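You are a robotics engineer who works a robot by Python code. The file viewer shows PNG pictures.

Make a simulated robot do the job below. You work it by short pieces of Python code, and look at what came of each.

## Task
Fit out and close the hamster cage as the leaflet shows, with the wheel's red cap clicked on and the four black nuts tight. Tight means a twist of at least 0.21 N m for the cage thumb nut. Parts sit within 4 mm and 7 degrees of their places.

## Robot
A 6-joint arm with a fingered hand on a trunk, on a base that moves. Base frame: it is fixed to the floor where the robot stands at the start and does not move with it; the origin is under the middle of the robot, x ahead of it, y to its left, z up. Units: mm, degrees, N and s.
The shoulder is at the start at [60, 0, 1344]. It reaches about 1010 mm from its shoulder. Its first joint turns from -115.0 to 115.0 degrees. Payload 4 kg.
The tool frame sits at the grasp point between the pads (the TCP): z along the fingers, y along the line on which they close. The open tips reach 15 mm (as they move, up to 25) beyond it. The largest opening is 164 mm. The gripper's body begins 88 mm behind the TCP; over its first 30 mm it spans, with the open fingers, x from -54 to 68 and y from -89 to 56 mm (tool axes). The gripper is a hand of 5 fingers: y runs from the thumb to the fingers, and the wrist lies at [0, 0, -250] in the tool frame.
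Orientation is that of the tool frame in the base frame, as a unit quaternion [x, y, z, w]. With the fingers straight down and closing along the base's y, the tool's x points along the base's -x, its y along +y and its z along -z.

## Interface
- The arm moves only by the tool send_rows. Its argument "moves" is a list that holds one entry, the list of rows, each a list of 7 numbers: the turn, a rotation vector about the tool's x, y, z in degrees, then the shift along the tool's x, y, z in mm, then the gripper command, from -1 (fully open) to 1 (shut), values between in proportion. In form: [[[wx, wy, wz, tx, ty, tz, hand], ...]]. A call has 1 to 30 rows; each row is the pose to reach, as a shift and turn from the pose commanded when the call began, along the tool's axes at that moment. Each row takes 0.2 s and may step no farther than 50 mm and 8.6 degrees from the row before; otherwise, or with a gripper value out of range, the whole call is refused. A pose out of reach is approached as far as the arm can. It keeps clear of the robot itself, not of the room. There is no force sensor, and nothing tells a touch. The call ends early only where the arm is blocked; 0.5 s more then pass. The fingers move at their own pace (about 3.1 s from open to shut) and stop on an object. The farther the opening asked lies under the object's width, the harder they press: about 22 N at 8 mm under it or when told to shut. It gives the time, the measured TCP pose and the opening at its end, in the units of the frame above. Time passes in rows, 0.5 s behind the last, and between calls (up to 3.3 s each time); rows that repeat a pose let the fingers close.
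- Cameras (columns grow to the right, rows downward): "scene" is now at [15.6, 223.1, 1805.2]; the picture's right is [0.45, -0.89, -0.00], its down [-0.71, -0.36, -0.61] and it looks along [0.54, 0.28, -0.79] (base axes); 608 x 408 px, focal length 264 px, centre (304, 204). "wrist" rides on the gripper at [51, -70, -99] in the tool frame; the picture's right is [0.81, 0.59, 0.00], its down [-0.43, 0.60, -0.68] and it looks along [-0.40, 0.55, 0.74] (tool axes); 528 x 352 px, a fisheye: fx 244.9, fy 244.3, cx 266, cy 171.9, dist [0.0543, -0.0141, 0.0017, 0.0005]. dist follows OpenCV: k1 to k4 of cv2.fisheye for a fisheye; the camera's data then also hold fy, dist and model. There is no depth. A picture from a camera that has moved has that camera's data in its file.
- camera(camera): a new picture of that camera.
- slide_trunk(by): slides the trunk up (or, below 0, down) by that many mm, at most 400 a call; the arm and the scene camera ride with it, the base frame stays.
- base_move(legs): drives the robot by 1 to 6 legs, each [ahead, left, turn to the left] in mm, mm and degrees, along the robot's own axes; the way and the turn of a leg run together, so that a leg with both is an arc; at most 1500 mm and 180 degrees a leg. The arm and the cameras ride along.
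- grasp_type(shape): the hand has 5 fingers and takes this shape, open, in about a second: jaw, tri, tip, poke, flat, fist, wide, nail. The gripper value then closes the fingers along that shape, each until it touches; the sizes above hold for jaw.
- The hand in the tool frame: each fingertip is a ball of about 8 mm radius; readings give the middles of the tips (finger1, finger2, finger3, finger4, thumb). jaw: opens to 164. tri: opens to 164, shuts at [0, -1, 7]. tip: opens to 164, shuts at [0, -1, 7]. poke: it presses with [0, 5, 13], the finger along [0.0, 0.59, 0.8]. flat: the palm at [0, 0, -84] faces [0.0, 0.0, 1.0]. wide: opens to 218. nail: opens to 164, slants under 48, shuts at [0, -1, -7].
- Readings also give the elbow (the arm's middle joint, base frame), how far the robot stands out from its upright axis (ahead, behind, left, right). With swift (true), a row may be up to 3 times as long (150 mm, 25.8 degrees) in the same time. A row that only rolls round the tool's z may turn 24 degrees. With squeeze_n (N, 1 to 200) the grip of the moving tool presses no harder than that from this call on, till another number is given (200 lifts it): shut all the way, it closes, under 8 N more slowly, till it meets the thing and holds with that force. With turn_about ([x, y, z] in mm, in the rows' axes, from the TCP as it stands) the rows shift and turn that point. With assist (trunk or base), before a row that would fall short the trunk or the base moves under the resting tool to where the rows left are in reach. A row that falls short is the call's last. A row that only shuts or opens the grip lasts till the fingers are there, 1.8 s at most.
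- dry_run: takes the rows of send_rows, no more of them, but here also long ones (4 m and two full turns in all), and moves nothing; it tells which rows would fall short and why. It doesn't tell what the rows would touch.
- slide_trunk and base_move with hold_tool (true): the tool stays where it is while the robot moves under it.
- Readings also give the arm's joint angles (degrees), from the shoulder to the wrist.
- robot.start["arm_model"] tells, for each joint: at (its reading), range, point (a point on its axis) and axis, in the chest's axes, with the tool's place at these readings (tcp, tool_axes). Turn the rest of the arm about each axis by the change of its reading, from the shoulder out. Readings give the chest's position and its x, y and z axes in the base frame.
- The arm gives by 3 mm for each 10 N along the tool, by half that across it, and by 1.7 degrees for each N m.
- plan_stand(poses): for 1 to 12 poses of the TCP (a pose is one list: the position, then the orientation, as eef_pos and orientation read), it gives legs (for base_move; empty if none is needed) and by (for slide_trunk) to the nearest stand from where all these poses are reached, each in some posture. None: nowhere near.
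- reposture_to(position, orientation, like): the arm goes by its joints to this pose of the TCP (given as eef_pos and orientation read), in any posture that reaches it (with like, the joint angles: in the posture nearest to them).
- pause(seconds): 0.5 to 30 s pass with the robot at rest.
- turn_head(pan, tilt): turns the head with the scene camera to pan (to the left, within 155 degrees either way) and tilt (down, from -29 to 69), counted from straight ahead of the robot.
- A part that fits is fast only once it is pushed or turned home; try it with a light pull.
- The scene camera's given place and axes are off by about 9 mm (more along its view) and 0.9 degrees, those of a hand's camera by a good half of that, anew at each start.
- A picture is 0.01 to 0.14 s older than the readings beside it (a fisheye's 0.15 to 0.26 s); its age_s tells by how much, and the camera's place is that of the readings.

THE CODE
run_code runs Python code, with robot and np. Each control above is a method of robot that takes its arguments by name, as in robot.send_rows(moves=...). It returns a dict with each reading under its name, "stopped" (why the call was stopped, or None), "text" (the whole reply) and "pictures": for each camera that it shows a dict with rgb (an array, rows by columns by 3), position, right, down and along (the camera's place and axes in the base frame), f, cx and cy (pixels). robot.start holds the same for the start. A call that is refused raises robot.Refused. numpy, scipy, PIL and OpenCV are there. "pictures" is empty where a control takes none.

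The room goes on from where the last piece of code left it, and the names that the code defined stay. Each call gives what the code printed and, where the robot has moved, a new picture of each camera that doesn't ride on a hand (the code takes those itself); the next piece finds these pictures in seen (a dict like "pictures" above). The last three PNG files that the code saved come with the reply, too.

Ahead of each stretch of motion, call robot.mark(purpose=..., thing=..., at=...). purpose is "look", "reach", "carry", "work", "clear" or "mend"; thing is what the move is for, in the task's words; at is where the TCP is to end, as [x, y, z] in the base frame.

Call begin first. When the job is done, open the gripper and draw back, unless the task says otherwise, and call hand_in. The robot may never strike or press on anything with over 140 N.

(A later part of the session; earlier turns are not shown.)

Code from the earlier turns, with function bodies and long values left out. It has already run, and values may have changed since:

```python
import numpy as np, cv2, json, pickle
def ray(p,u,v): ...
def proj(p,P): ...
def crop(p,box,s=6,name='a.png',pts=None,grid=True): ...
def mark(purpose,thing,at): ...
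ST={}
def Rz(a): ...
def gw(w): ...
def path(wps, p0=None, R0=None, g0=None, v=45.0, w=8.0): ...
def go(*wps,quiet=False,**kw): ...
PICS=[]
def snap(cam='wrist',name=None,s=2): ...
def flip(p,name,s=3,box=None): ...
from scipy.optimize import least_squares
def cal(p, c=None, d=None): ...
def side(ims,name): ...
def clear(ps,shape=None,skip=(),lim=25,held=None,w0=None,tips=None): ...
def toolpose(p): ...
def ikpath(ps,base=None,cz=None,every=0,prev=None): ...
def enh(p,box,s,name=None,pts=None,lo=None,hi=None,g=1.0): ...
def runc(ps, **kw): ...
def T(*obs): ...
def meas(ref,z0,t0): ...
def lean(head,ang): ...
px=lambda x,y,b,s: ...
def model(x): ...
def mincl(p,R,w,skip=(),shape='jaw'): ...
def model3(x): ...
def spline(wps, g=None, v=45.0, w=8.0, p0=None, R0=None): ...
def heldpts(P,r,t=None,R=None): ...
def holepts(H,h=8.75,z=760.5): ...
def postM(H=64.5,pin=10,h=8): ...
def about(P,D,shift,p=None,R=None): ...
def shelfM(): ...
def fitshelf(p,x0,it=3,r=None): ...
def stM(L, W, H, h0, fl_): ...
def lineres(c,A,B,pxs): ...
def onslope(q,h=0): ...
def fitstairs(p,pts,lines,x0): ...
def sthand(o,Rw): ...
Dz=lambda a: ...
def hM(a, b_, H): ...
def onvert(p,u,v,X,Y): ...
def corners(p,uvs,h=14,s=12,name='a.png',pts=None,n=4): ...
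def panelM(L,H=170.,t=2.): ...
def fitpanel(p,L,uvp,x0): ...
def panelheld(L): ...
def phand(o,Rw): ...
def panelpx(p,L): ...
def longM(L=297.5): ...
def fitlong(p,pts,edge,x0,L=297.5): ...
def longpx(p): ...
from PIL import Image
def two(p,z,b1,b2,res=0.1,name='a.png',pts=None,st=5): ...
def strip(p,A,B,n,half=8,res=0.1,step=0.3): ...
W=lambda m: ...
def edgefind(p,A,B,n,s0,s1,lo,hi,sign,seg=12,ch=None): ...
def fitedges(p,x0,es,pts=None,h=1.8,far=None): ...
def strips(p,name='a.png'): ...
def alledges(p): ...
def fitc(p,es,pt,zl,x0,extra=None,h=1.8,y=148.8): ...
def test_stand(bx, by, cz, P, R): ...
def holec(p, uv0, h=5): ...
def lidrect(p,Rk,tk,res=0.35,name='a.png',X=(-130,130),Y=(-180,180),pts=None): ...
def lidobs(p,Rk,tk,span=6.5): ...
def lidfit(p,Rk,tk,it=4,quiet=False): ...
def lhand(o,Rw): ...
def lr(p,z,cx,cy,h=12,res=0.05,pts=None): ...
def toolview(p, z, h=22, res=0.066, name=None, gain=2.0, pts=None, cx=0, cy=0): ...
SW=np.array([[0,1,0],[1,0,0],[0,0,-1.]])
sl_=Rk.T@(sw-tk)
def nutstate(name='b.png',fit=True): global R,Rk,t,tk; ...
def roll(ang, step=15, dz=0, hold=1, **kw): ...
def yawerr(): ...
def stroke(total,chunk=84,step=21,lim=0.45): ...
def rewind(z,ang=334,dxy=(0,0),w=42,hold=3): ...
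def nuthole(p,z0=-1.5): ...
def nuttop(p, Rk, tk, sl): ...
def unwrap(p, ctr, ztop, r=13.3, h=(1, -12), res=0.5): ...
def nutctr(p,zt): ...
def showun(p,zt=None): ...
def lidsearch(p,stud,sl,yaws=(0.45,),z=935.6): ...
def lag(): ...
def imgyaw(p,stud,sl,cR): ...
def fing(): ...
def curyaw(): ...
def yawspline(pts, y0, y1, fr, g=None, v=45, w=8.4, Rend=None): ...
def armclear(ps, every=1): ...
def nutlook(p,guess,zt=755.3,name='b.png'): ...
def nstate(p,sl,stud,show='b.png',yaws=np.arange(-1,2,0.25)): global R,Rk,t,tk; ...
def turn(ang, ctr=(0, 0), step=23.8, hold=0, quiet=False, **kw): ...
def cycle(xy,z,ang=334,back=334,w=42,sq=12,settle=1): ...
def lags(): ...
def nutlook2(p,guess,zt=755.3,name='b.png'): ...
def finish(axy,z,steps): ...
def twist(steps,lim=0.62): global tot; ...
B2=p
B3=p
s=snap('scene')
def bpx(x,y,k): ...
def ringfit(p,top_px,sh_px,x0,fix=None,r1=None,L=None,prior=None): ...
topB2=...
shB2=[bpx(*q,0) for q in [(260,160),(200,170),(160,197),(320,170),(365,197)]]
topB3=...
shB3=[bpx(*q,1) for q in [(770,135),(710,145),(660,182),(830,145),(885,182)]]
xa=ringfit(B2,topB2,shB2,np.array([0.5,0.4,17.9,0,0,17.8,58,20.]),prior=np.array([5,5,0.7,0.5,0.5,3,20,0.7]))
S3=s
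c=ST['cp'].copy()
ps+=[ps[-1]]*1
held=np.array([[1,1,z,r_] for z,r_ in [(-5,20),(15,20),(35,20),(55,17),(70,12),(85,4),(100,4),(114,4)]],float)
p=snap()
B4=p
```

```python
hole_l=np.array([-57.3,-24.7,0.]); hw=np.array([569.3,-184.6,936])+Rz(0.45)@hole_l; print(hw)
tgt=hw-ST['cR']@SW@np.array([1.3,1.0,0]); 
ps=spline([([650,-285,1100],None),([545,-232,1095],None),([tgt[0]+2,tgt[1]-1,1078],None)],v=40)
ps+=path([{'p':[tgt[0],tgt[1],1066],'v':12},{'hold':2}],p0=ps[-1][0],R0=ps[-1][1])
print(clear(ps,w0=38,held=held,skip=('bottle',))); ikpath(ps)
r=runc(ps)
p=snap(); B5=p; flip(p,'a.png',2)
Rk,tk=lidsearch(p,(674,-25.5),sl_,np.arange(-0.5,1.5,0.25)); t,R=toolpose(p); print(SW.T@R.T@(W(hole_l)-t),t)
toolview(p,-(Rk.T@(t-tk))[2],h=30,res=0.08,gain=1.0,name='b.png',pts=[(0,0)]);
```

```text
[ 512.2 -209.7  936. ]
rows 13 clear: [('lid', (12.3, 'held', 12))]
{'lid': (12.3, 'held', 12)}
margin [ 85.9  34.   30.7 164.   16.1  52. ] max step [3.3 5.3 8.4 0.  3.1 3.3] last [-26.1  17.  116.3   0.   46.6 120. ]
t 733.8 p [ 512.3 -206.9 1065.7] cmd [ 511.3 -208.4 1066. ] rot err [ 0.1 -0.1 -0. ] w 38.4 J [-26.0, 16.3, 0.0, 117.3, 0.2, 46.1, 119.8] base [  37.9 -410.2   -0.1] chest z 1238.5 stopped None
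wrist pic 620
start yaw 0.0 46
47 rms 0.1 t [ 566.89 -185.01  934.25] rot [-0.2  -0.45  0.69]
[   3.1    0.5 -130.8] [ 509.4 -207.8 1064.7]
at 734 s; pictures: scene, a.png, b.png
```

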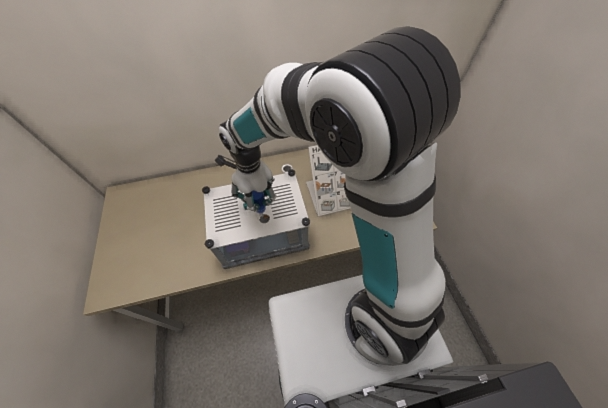

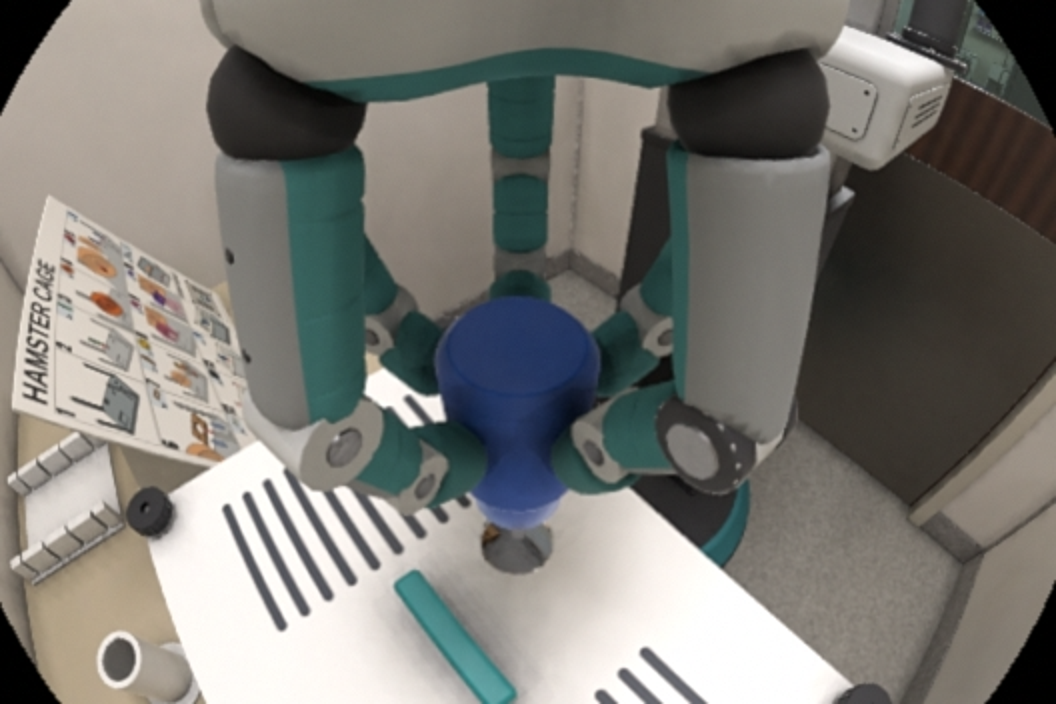

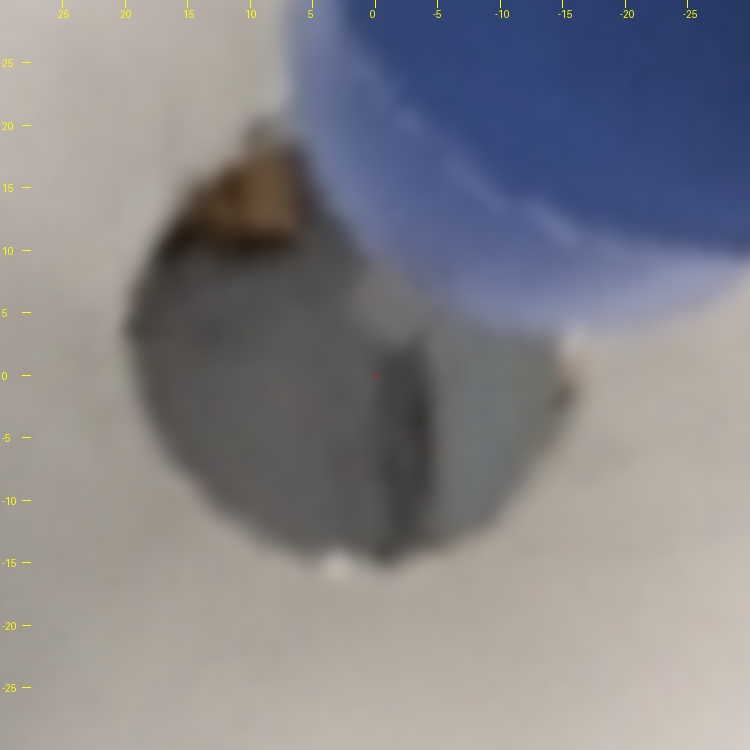

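```python
c=ST['cp'].copy(); d=R@SW@np.array([0.9,1.4,0])
r=go({'p':c+np.array([d[0],d[1],-40]),'v':20},{'p':c+np.array([d[0],d[1],-50]),'v':10},{'hold':2})
p=snap(); B6=p; flip(p,'a.png',2)
Rk,tk=lidfit(p,Rk,tk); t,R=toolpose(p); print(SW.T@R.T@(W(hole_l)-t),t)
toolview(p,-(Rk.T@(t-tk))[2],h=30,res=0.08,gain=1.0,name='b.png',pts=[(0,0)]);
s=snap('scene'); crop(s,(235,180,290,235),14,'c.png')
```

```text
t 735.7 p [ 513.5 -207.8 1014.9] cmd [ 512.6 -209.4 1016. ] rot err [ 0.1 -0.1 -0. ] w 38.8 J [-25.8, 21.9, 0.0, 118.4, 0.3, 39.5, 119.5] base [  37.9 -410.2   -0.1] chest z 1238.5 stopped None
wrist pic 621
33 rms 0.1 t [ 568.58 -185.38  935.08] rot [-0.35 -0.68  0.84]
[  1.6  -0.5 -80.9] [ 512.1 -209.5 1015.5]
scene pic 622
at 736 s; pictures: scene, a.png, b.png, c.png
```

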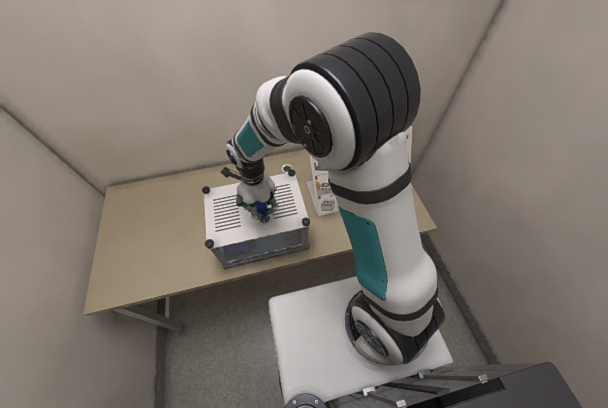

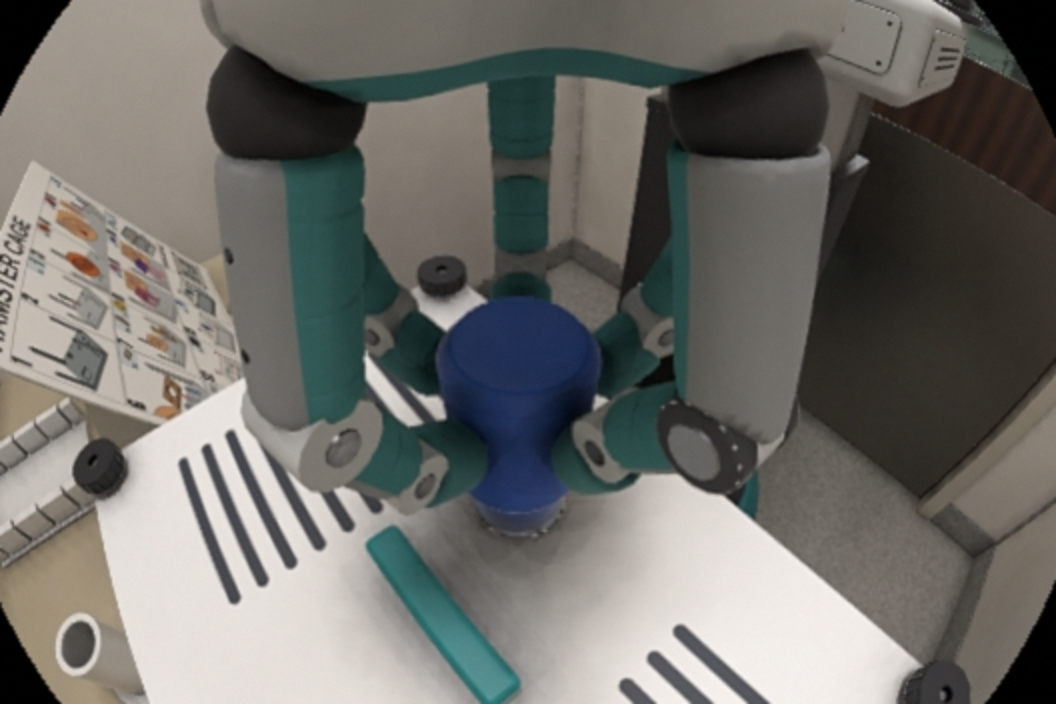

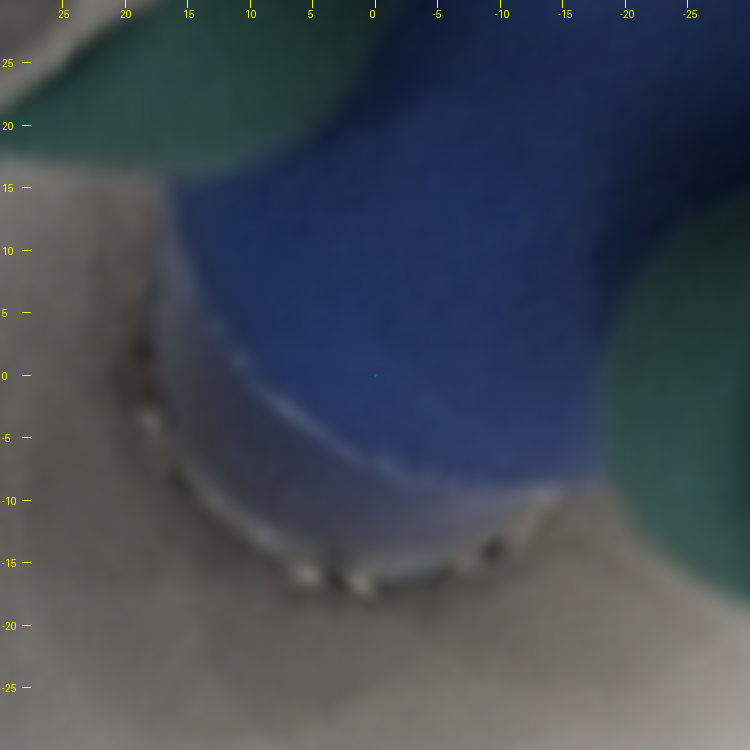

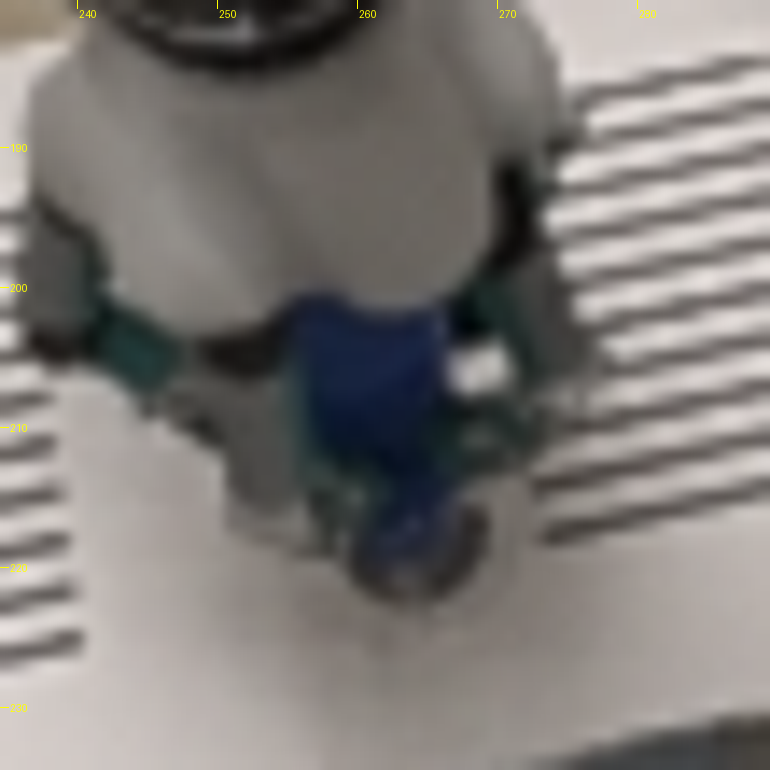

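```python
c=ST['cp'].copy()
r=go({'p':c+np.array([0,0,-12]),'v':4},{'hold':1})
dz=ST['p'][2]-ST['cp'][2]; print(dz)
if dz<1.0:
    r=go({'p':c+np.array([0,0,-27]),'v':7},{'hold':1})
p=snap(); B7=p; flip(p,'a.png',2)
side([toolview(B4,12.5,h=26,res=0.1,gain=1.6,pts=[(0,0)]),toolview(B7,12.5,h=26,res=0.1,gain=1.6,pts=[(0,0)])],'b.png'); print(toolpose(p)[0])
```

```text
t 737.2 p [ 511.  -209.5 1003.5] cmd [ 512.6 -209.4 1004. ] rot err [0.1 0.1 0.1] w 38.2 J [-25.8, 23.4, 0.0, 118.2, 0.3, 38.3, 119.5] base [  37.9 -410.2   -0.1] chest z 1238.6 stopped None
-0.5
t 738.7 p [ 511.8 -209.7  986.7] cmd [ 512.6 -209.4  989. ] rot err [-0.3  0.2 -0. ] w 38.2 J [-25.9, 25.4, 0.0, 118.3, 0.0, 36.5, 119.7] base [  37.9 -410.2   -0.1] chest z 1238.5 stopped None
wrist pic 623
[ 510.9 -210.2  987.6]
at 739 s; pictures: scene, a.png, b.png
```

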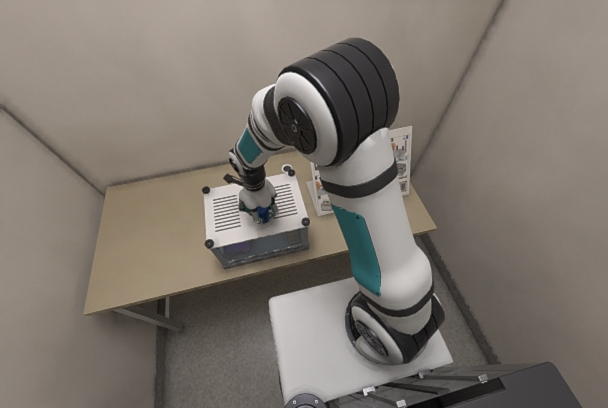

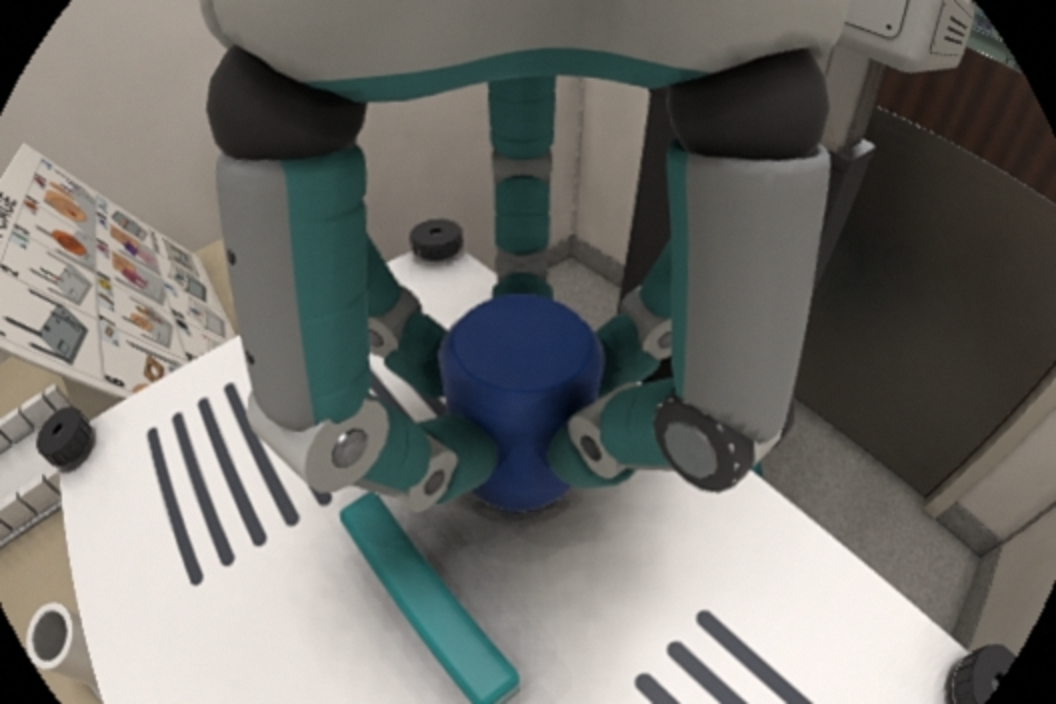

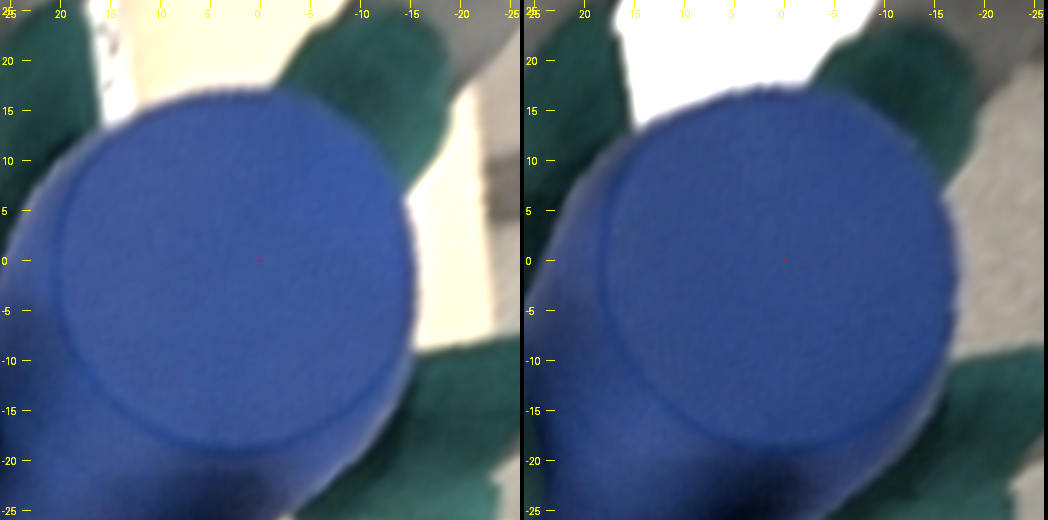

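```python
import dis
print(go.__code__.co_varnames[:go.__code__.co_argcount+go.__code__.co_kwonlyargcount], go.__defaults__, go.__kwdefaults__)
pw=snap(); ps=snap('scene')
flip(pw,'w.png',2)
Image.fromarray(ps['rgb']).resize((1216,816),Image.BICUBIC).save('s.png')
print(gw(62), gw(38))
```

```text
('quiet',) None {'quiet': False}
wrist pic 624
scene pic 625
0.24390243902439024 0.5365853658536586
at 739 s; pictures: w.png, s.png
```

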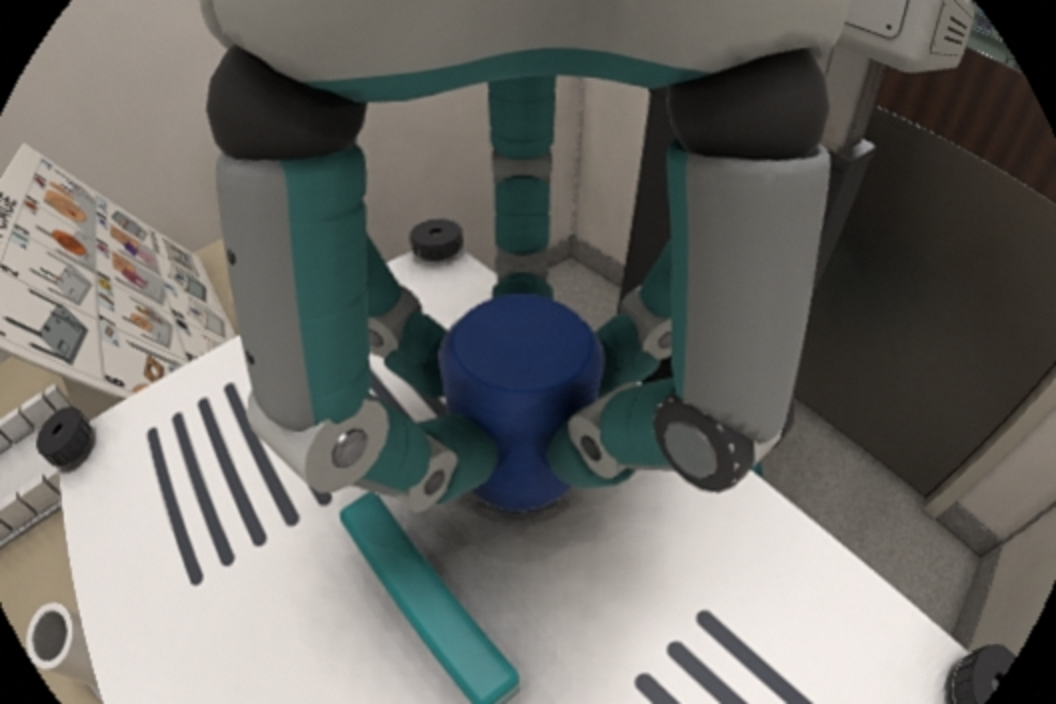

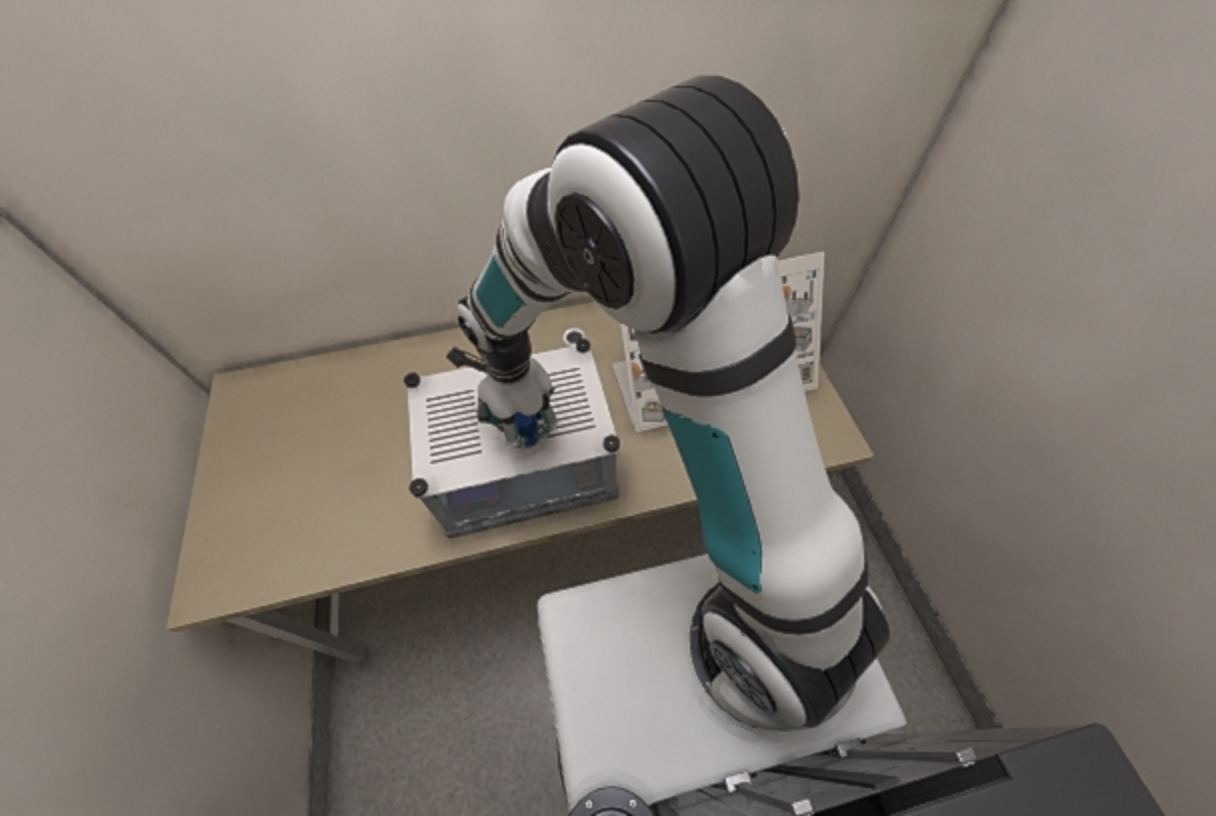

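```python
mark('carry','blue bottle',[512.6,-209.4,984.5])
go(dict(p=[512.6,-209.4,984.5],v=10,hold=1))
print(ST['p'],ST['cp'],ST['p']-ST['cp'])
pw2=snap()
flip(pw2,'w.png',5,box=(200,60,330,230))
flip(pw,'w0.png',5,box=(200,60,330,230))
```

```text
t 739.6 p [ 511.7 -209.4  983.8] cmd [ 512.6 -209.4  984.5] rot err [-0.2  0.2 -0. ] w 38.4 J [-25.9, 25.9, 0.0, 118.3, 0.0, 35.9, 119.7] base [  37.9 -410.2   -0.1] chest z 1238.6 stopped None
[ 511.7 -209.4  983.8] [ 512.6 -209.4  984.5] [-0.9  0.  -0.7]
wrist pic 626
at 740 s; pictures: scene, w.png, w0.png
```

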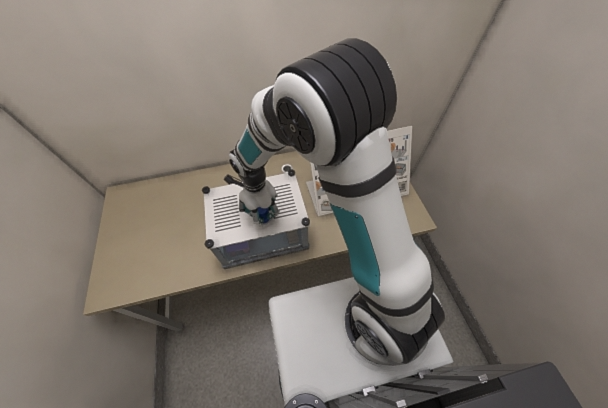

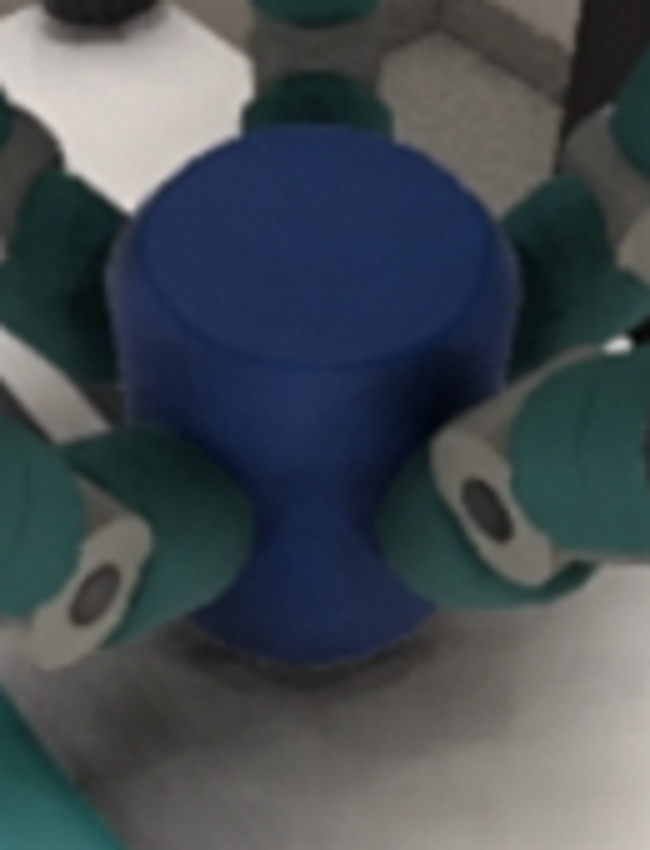

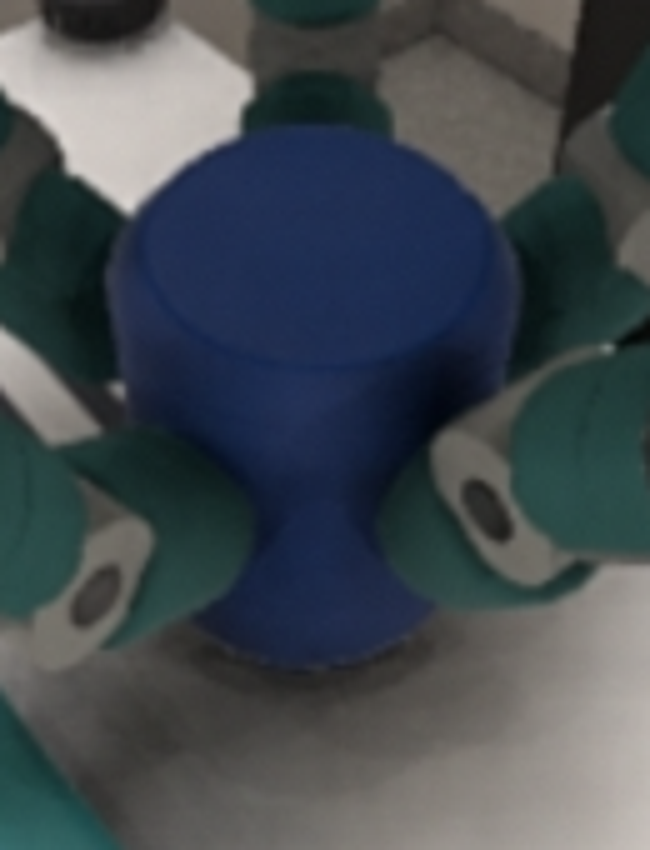

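```python
mark('work','blue bottle',[512.6,-209.4,982])
go(dict(p=[512.6,-209.4,982.0],v=10,hold=1))
print(ST['p'],ST['cp'],ST['p']-ST['cp'])
pw3=snap()
flip(pw3,'w.png',5,box=(200,60,330,230))
```

```text
t 740.5 p [ 511.  -210.6  981.1] cmd [ 512.6 -209.4  982. ] rot err [-0.2  0.1 -0. ] w 38.4 J [-25.8, 26.1, 0.0, 118.3, 0.0, 35.6, 119.7] base [  37.9 -410.2   -0.1] chest z 1238.6 stopped None
[ 511.  -210.6  981.1] [ 512.6 -209.4  982. ] [-1.6 -1.2 -0.9]
wrist pic 627
at 740 s; pictures: scene, w.png
```

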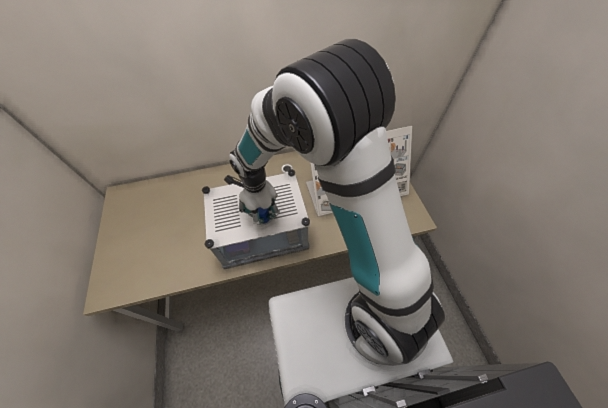

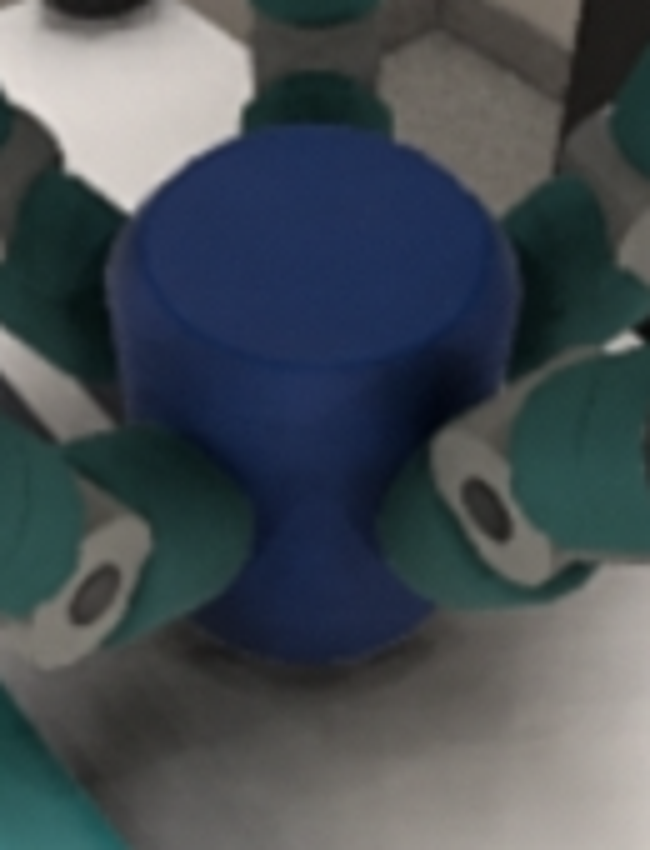

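```python
import cv2
def g_(p): return cv2.cvtColor(p['rgb'],cv2.COLOR_RGB2GRAY).astype(np.float32)
def shift(a,b,box):
    x0,y0,x1,y1=box
    A=g_(a)[y0:y1,x0:x1];B=g_(b)[y0:y1,x0:x1]
    w=np.eye(2,3,dtype=np.float32)
    try:
        cc,w=cv2.findTransformECC(A,B,w,cv2.MOTION_TRANSLATION,(3,200,1e-6),None,3)
    except Exception as e: return None
    return np.round(w[:,2],2),round(cc,3)
# boxes in unflipped picture
def ub(x0,y0,x1,y1): return (528-x1//2,352-y1//2,528-x0//2,352-y0//2)
for nm,b in dict(bottletop=ub(470,280,580,400),bottlebottom=ub(490,480,560,520),nutfar=ub(400,210,470,270),nutL=ub(30,400,100,480),slots=ub(140,420,230,590),handle=ub(440,640,530,700),slotsR=ub(630,600,760,700)).items():
    print(nm,shift(pw,pw2,b),shift(pw,pw3,b))
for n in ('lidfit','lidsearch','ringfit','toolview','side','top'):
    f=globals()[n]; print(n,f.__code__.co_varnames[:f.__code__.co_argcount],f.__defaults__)
im=np.hstack([np.array(Image.fromarray(p['rgb']).rotate(180).crop((225,225,300,285)).resize((450,360),Image.BICUBIC)) for p in (pw,pw2,pw3)])
Image.fromarray(np.clip((im/255.)**0.7*330,0,255).astype(np.uint8)).save('c.png')
```

```text
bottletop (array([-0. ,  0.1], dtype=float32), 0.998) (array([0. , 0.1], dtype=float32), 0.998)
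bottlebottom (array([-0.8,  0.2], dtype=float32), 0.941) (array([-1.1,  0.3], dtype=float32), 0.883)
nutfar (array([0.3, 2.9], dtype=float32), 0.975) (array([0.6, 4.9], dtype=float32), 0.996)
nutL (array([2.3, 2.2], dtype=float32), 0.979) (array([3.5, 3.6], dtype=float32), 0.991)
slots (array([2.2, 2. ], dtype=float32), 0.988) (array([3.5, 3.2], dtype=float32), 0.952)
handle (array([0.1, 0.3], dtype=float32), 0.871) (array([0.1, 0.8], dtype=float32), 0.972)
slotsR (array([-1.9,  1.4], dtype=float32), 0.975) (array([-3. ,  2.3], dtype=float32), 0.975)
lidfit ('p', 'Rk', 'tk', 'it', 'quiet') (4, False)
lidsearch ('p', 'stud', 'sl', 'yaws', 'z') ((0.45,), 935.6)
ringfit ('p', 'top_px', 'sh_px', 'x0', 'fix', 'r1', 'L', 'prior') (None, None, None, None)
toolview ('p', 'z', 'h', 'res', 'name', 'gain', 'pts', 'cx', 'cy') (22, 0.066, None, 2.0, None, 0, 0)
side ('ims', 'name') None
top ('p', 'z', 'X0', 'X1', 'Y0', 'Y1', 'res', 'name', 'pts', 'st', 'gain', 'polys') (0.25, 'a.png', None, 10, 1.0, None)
at 740 s; pictures: c.png
```

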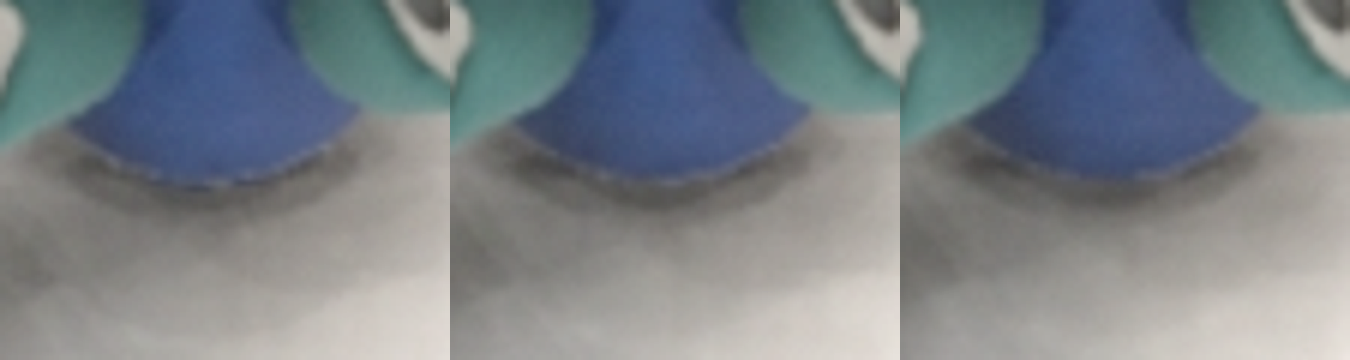

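```python
mark('carry','blue bottle',[512.6,-209.4,978])
go(dict(p=[512.6,-209.4,978.0],v=10,hold=1))
print(ST['p'],ST['cp'],ST['p']-ST['cp'])
pw4=snap()
for nm,b in dict(bottletop=ub(470,280,580,400),bottlebottom=ub(490,480,560,520),nutfar=ub(400,200,470,270),nutL=ub(20,390,100,480),slots=ub(130,410,230,590),slotsR=ub(630,600,760,700)).items():
    print(nm,shift(pw2,pw3,b),shift(pw3,pw4,b))
flip(pw4,'w.png',2)
```

```text
t 741.4 p [ 512.3 -209.8  977.9] cmd [ 512.6 -209.4  978. ] rot err [-0.2  0.2 -0. ] w 38.4 J [-25.8, 26.7, 0.0, 118.2, 0.2, 35.2, 119.5] base [  37.9 -410.2   -0.1] chest z 1238.6 stopped None
[ 512.3 -209.8  977.9] [ 512.6 -209.4  978. ] [-0.3 -0.4 -0.1]
wrist pic 628
bottletop (array([0., 0.], dtype=float32), 1.0) (array([0., 0.], dtype=float32), 1.0)
bottlebottom (array([0. , 0.1], dtype=float32), 0.937) (array([0.3, 1.8], dtype=float32), 0.917)
nutfar (array([0.2, 2. ], dtype=float32), 0.993) (array([0.2, 3.1], dtype=float32), 0.992)
nutL (array([1.3, 1.3], dtype=float32), 0.983) (array([2.5, 2.6], dtype=float32), 0.992)
slots (array([1.3, 1.4], dtype=float32), 0.975) (array([2.5, 2.6], dtype=float32), 0.961)
slotsR (array([-1.1,  0.9], dtype=float32), 0.996) (array([-2.5,  1.7], dtype=float32), 0.972)
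at 741 s; pictures: scene, w.png
```

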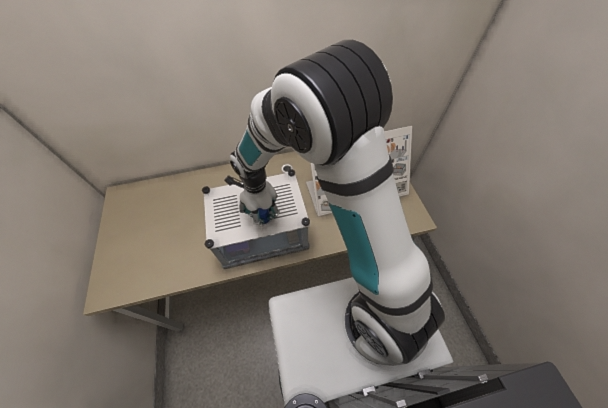

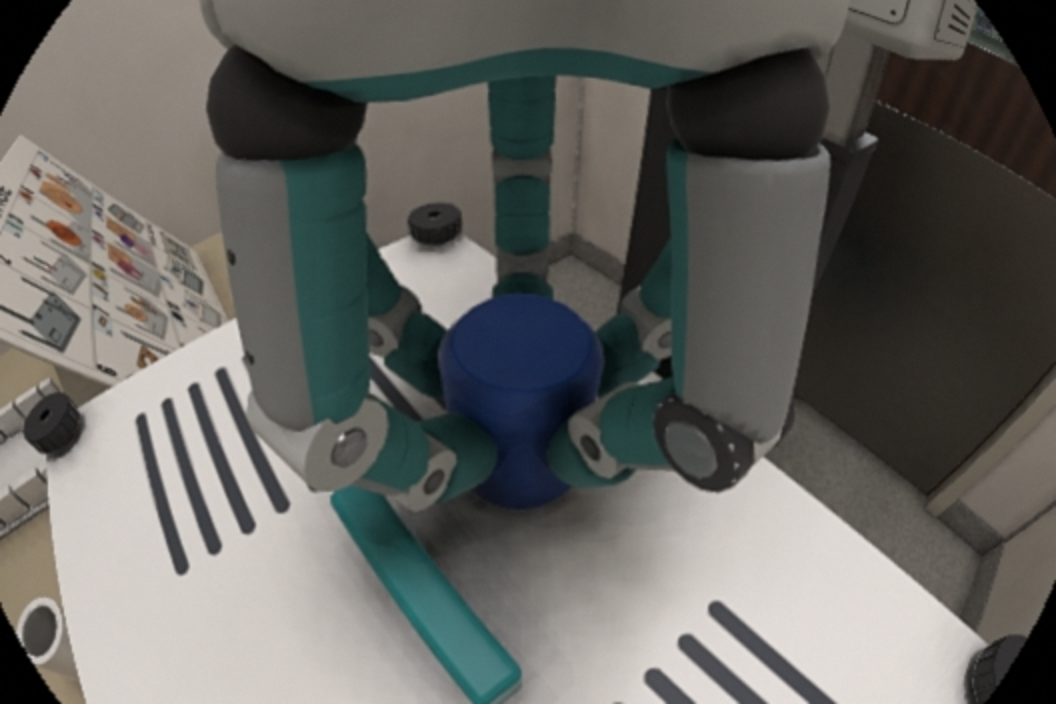

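```python
print(len(PICS), type(PICS[-1]), PICS[-1].keys() if isinstance(PICS[-1],dict) else None)
for i in range(600,629):
    p=PICS[i]
    print(i,p['rgb'].shape,np.round(p['position'],0) if 'position' in p else None)
sel=[i for i in range(600,624) if PICS[i]['rgb'].shape[0]==352]
ims=[Image.fromarray(PICS[i]['rgb']).rotate(180) for i in sel[-9:]]
W=Image.new('RGB',(528*3,352*3))
for k,im in enumerate(ims): W.paste(im,((k%3)*528,(k//3)*352))
W.save('m.png'); print(sel[-9:])
```

```text
629 <class 'dict'> dict_keys(['position', 'right', 'down', 'along', 'f', 'cx', 'cy', 'fy', 'dist', 'model', 'age_s', 'rgb', 'cam', 'tp', 'tR', 'cp', 'cR', 'id', 'tips'])
600 (352, 528, 3) [ 528. -397. 1055.]
601 (352, 528, 3) [ 547. -362. 1054.]
602 (352, 528, 3) [ 529. -397. 1053.]
603 (352, 528, 3) [ 545. -360. 1053.]
604 (352, 528, 3) [ 529. -396. 1052.]
605 (352, 528, 3) [ 380. -314. 1050.]
606 (352, 528, 3) [ 419. -266. 1051.]
607 (352, 528, 3) [ 452. -258. 1052.]
608 (352, 528, 3) [ 481. -259. 1053.]
609 (352, 528, 3) [ 481. -259. 1052.]
610 (352, 528, 3) [ 693.   60. 1079.]
611 (352, 528, 3) [ 693.   58. 1053.]
612 (352, 528, 3) [ 714.   50. 1052.]
613 (352, 528, 3) [ 729.   41. 1053.]
614 (352, 528, 3) [ 728.   40. 1053.]
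615 (352, 528, 3) [ 868. -280. 1019.]
616 (352, 528, 3) [ 866. -279.  955.]
617 (352, 528, 3) [ 864. -276. 1064.]
618 (408, 608, 3) [  58. -241. 1693.]
619 (352, 528, 3) [ 821. -253. 1190.]
620 (352, 528, 3) [ 565. -142. 1164.]
621 (352, 528, 3) [ 568. -143. 1115.]
622 (408, 608, 3) [  55. -240. 1693.]
623 (352, 528, 3) [ 567. -144. 1086.]
624 (352, 528, 3) [ 567. -144. 1086.]
625 (408, 608, 3) [  55. -240. 1693.]
626 (352, 528, 3) [ 567. -144. 1084.]
627 (352, 528, 3) [ 567. -145. 1081.]
628 (352, 528, 3) [ 566. -146. 1077.]
[613, 614, 615, 616, 617, 619, 620, 621, 623]
at 741 s; pictures: m.png
```

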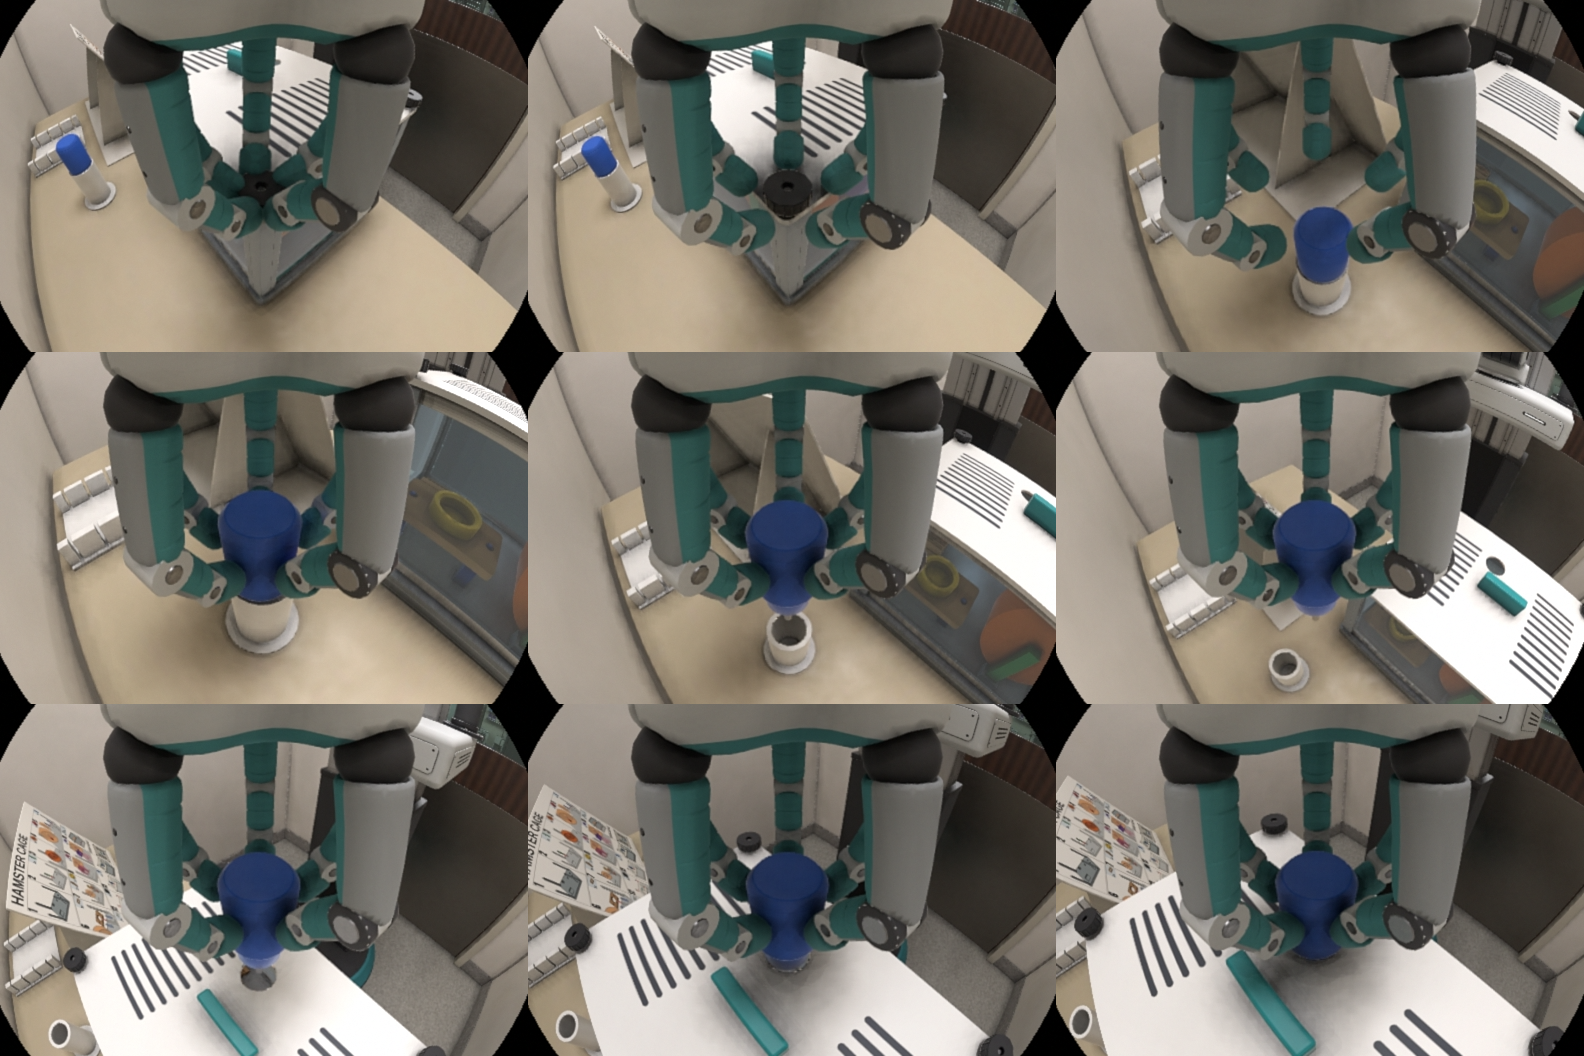

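```python
def z_(i,box,s,g=0.7):
    im=np.array(Image.fromarray(PICS[i]['rgb']).rotate(180).crop(box).resize(((box[2]-box[0])*s,(box[3]-box[1])*s),Image.BICUBIC))
    return np.clip((im/255.)**g*280,0,255).astype(np.uint8)
box=(215,195,305,315)
im=np.hstack([z_(i,box,5) for i in (615,616,617)])
im2=np.hstack([z_(i,box,5) for i in (619,620,621)])
Image.fromarray(np.vstack([im,im2])).save('m.png')
Image.fromarray(z_(614,(35,120,135,220),8)).save('b.png')
p=PICS[618]; Image.fromarray(p['rgb']).resize((1216,816),Image.BICUBIC).save('s.png')
```

```text
at 741 s; pictures: m.png, b.png, s.png
```

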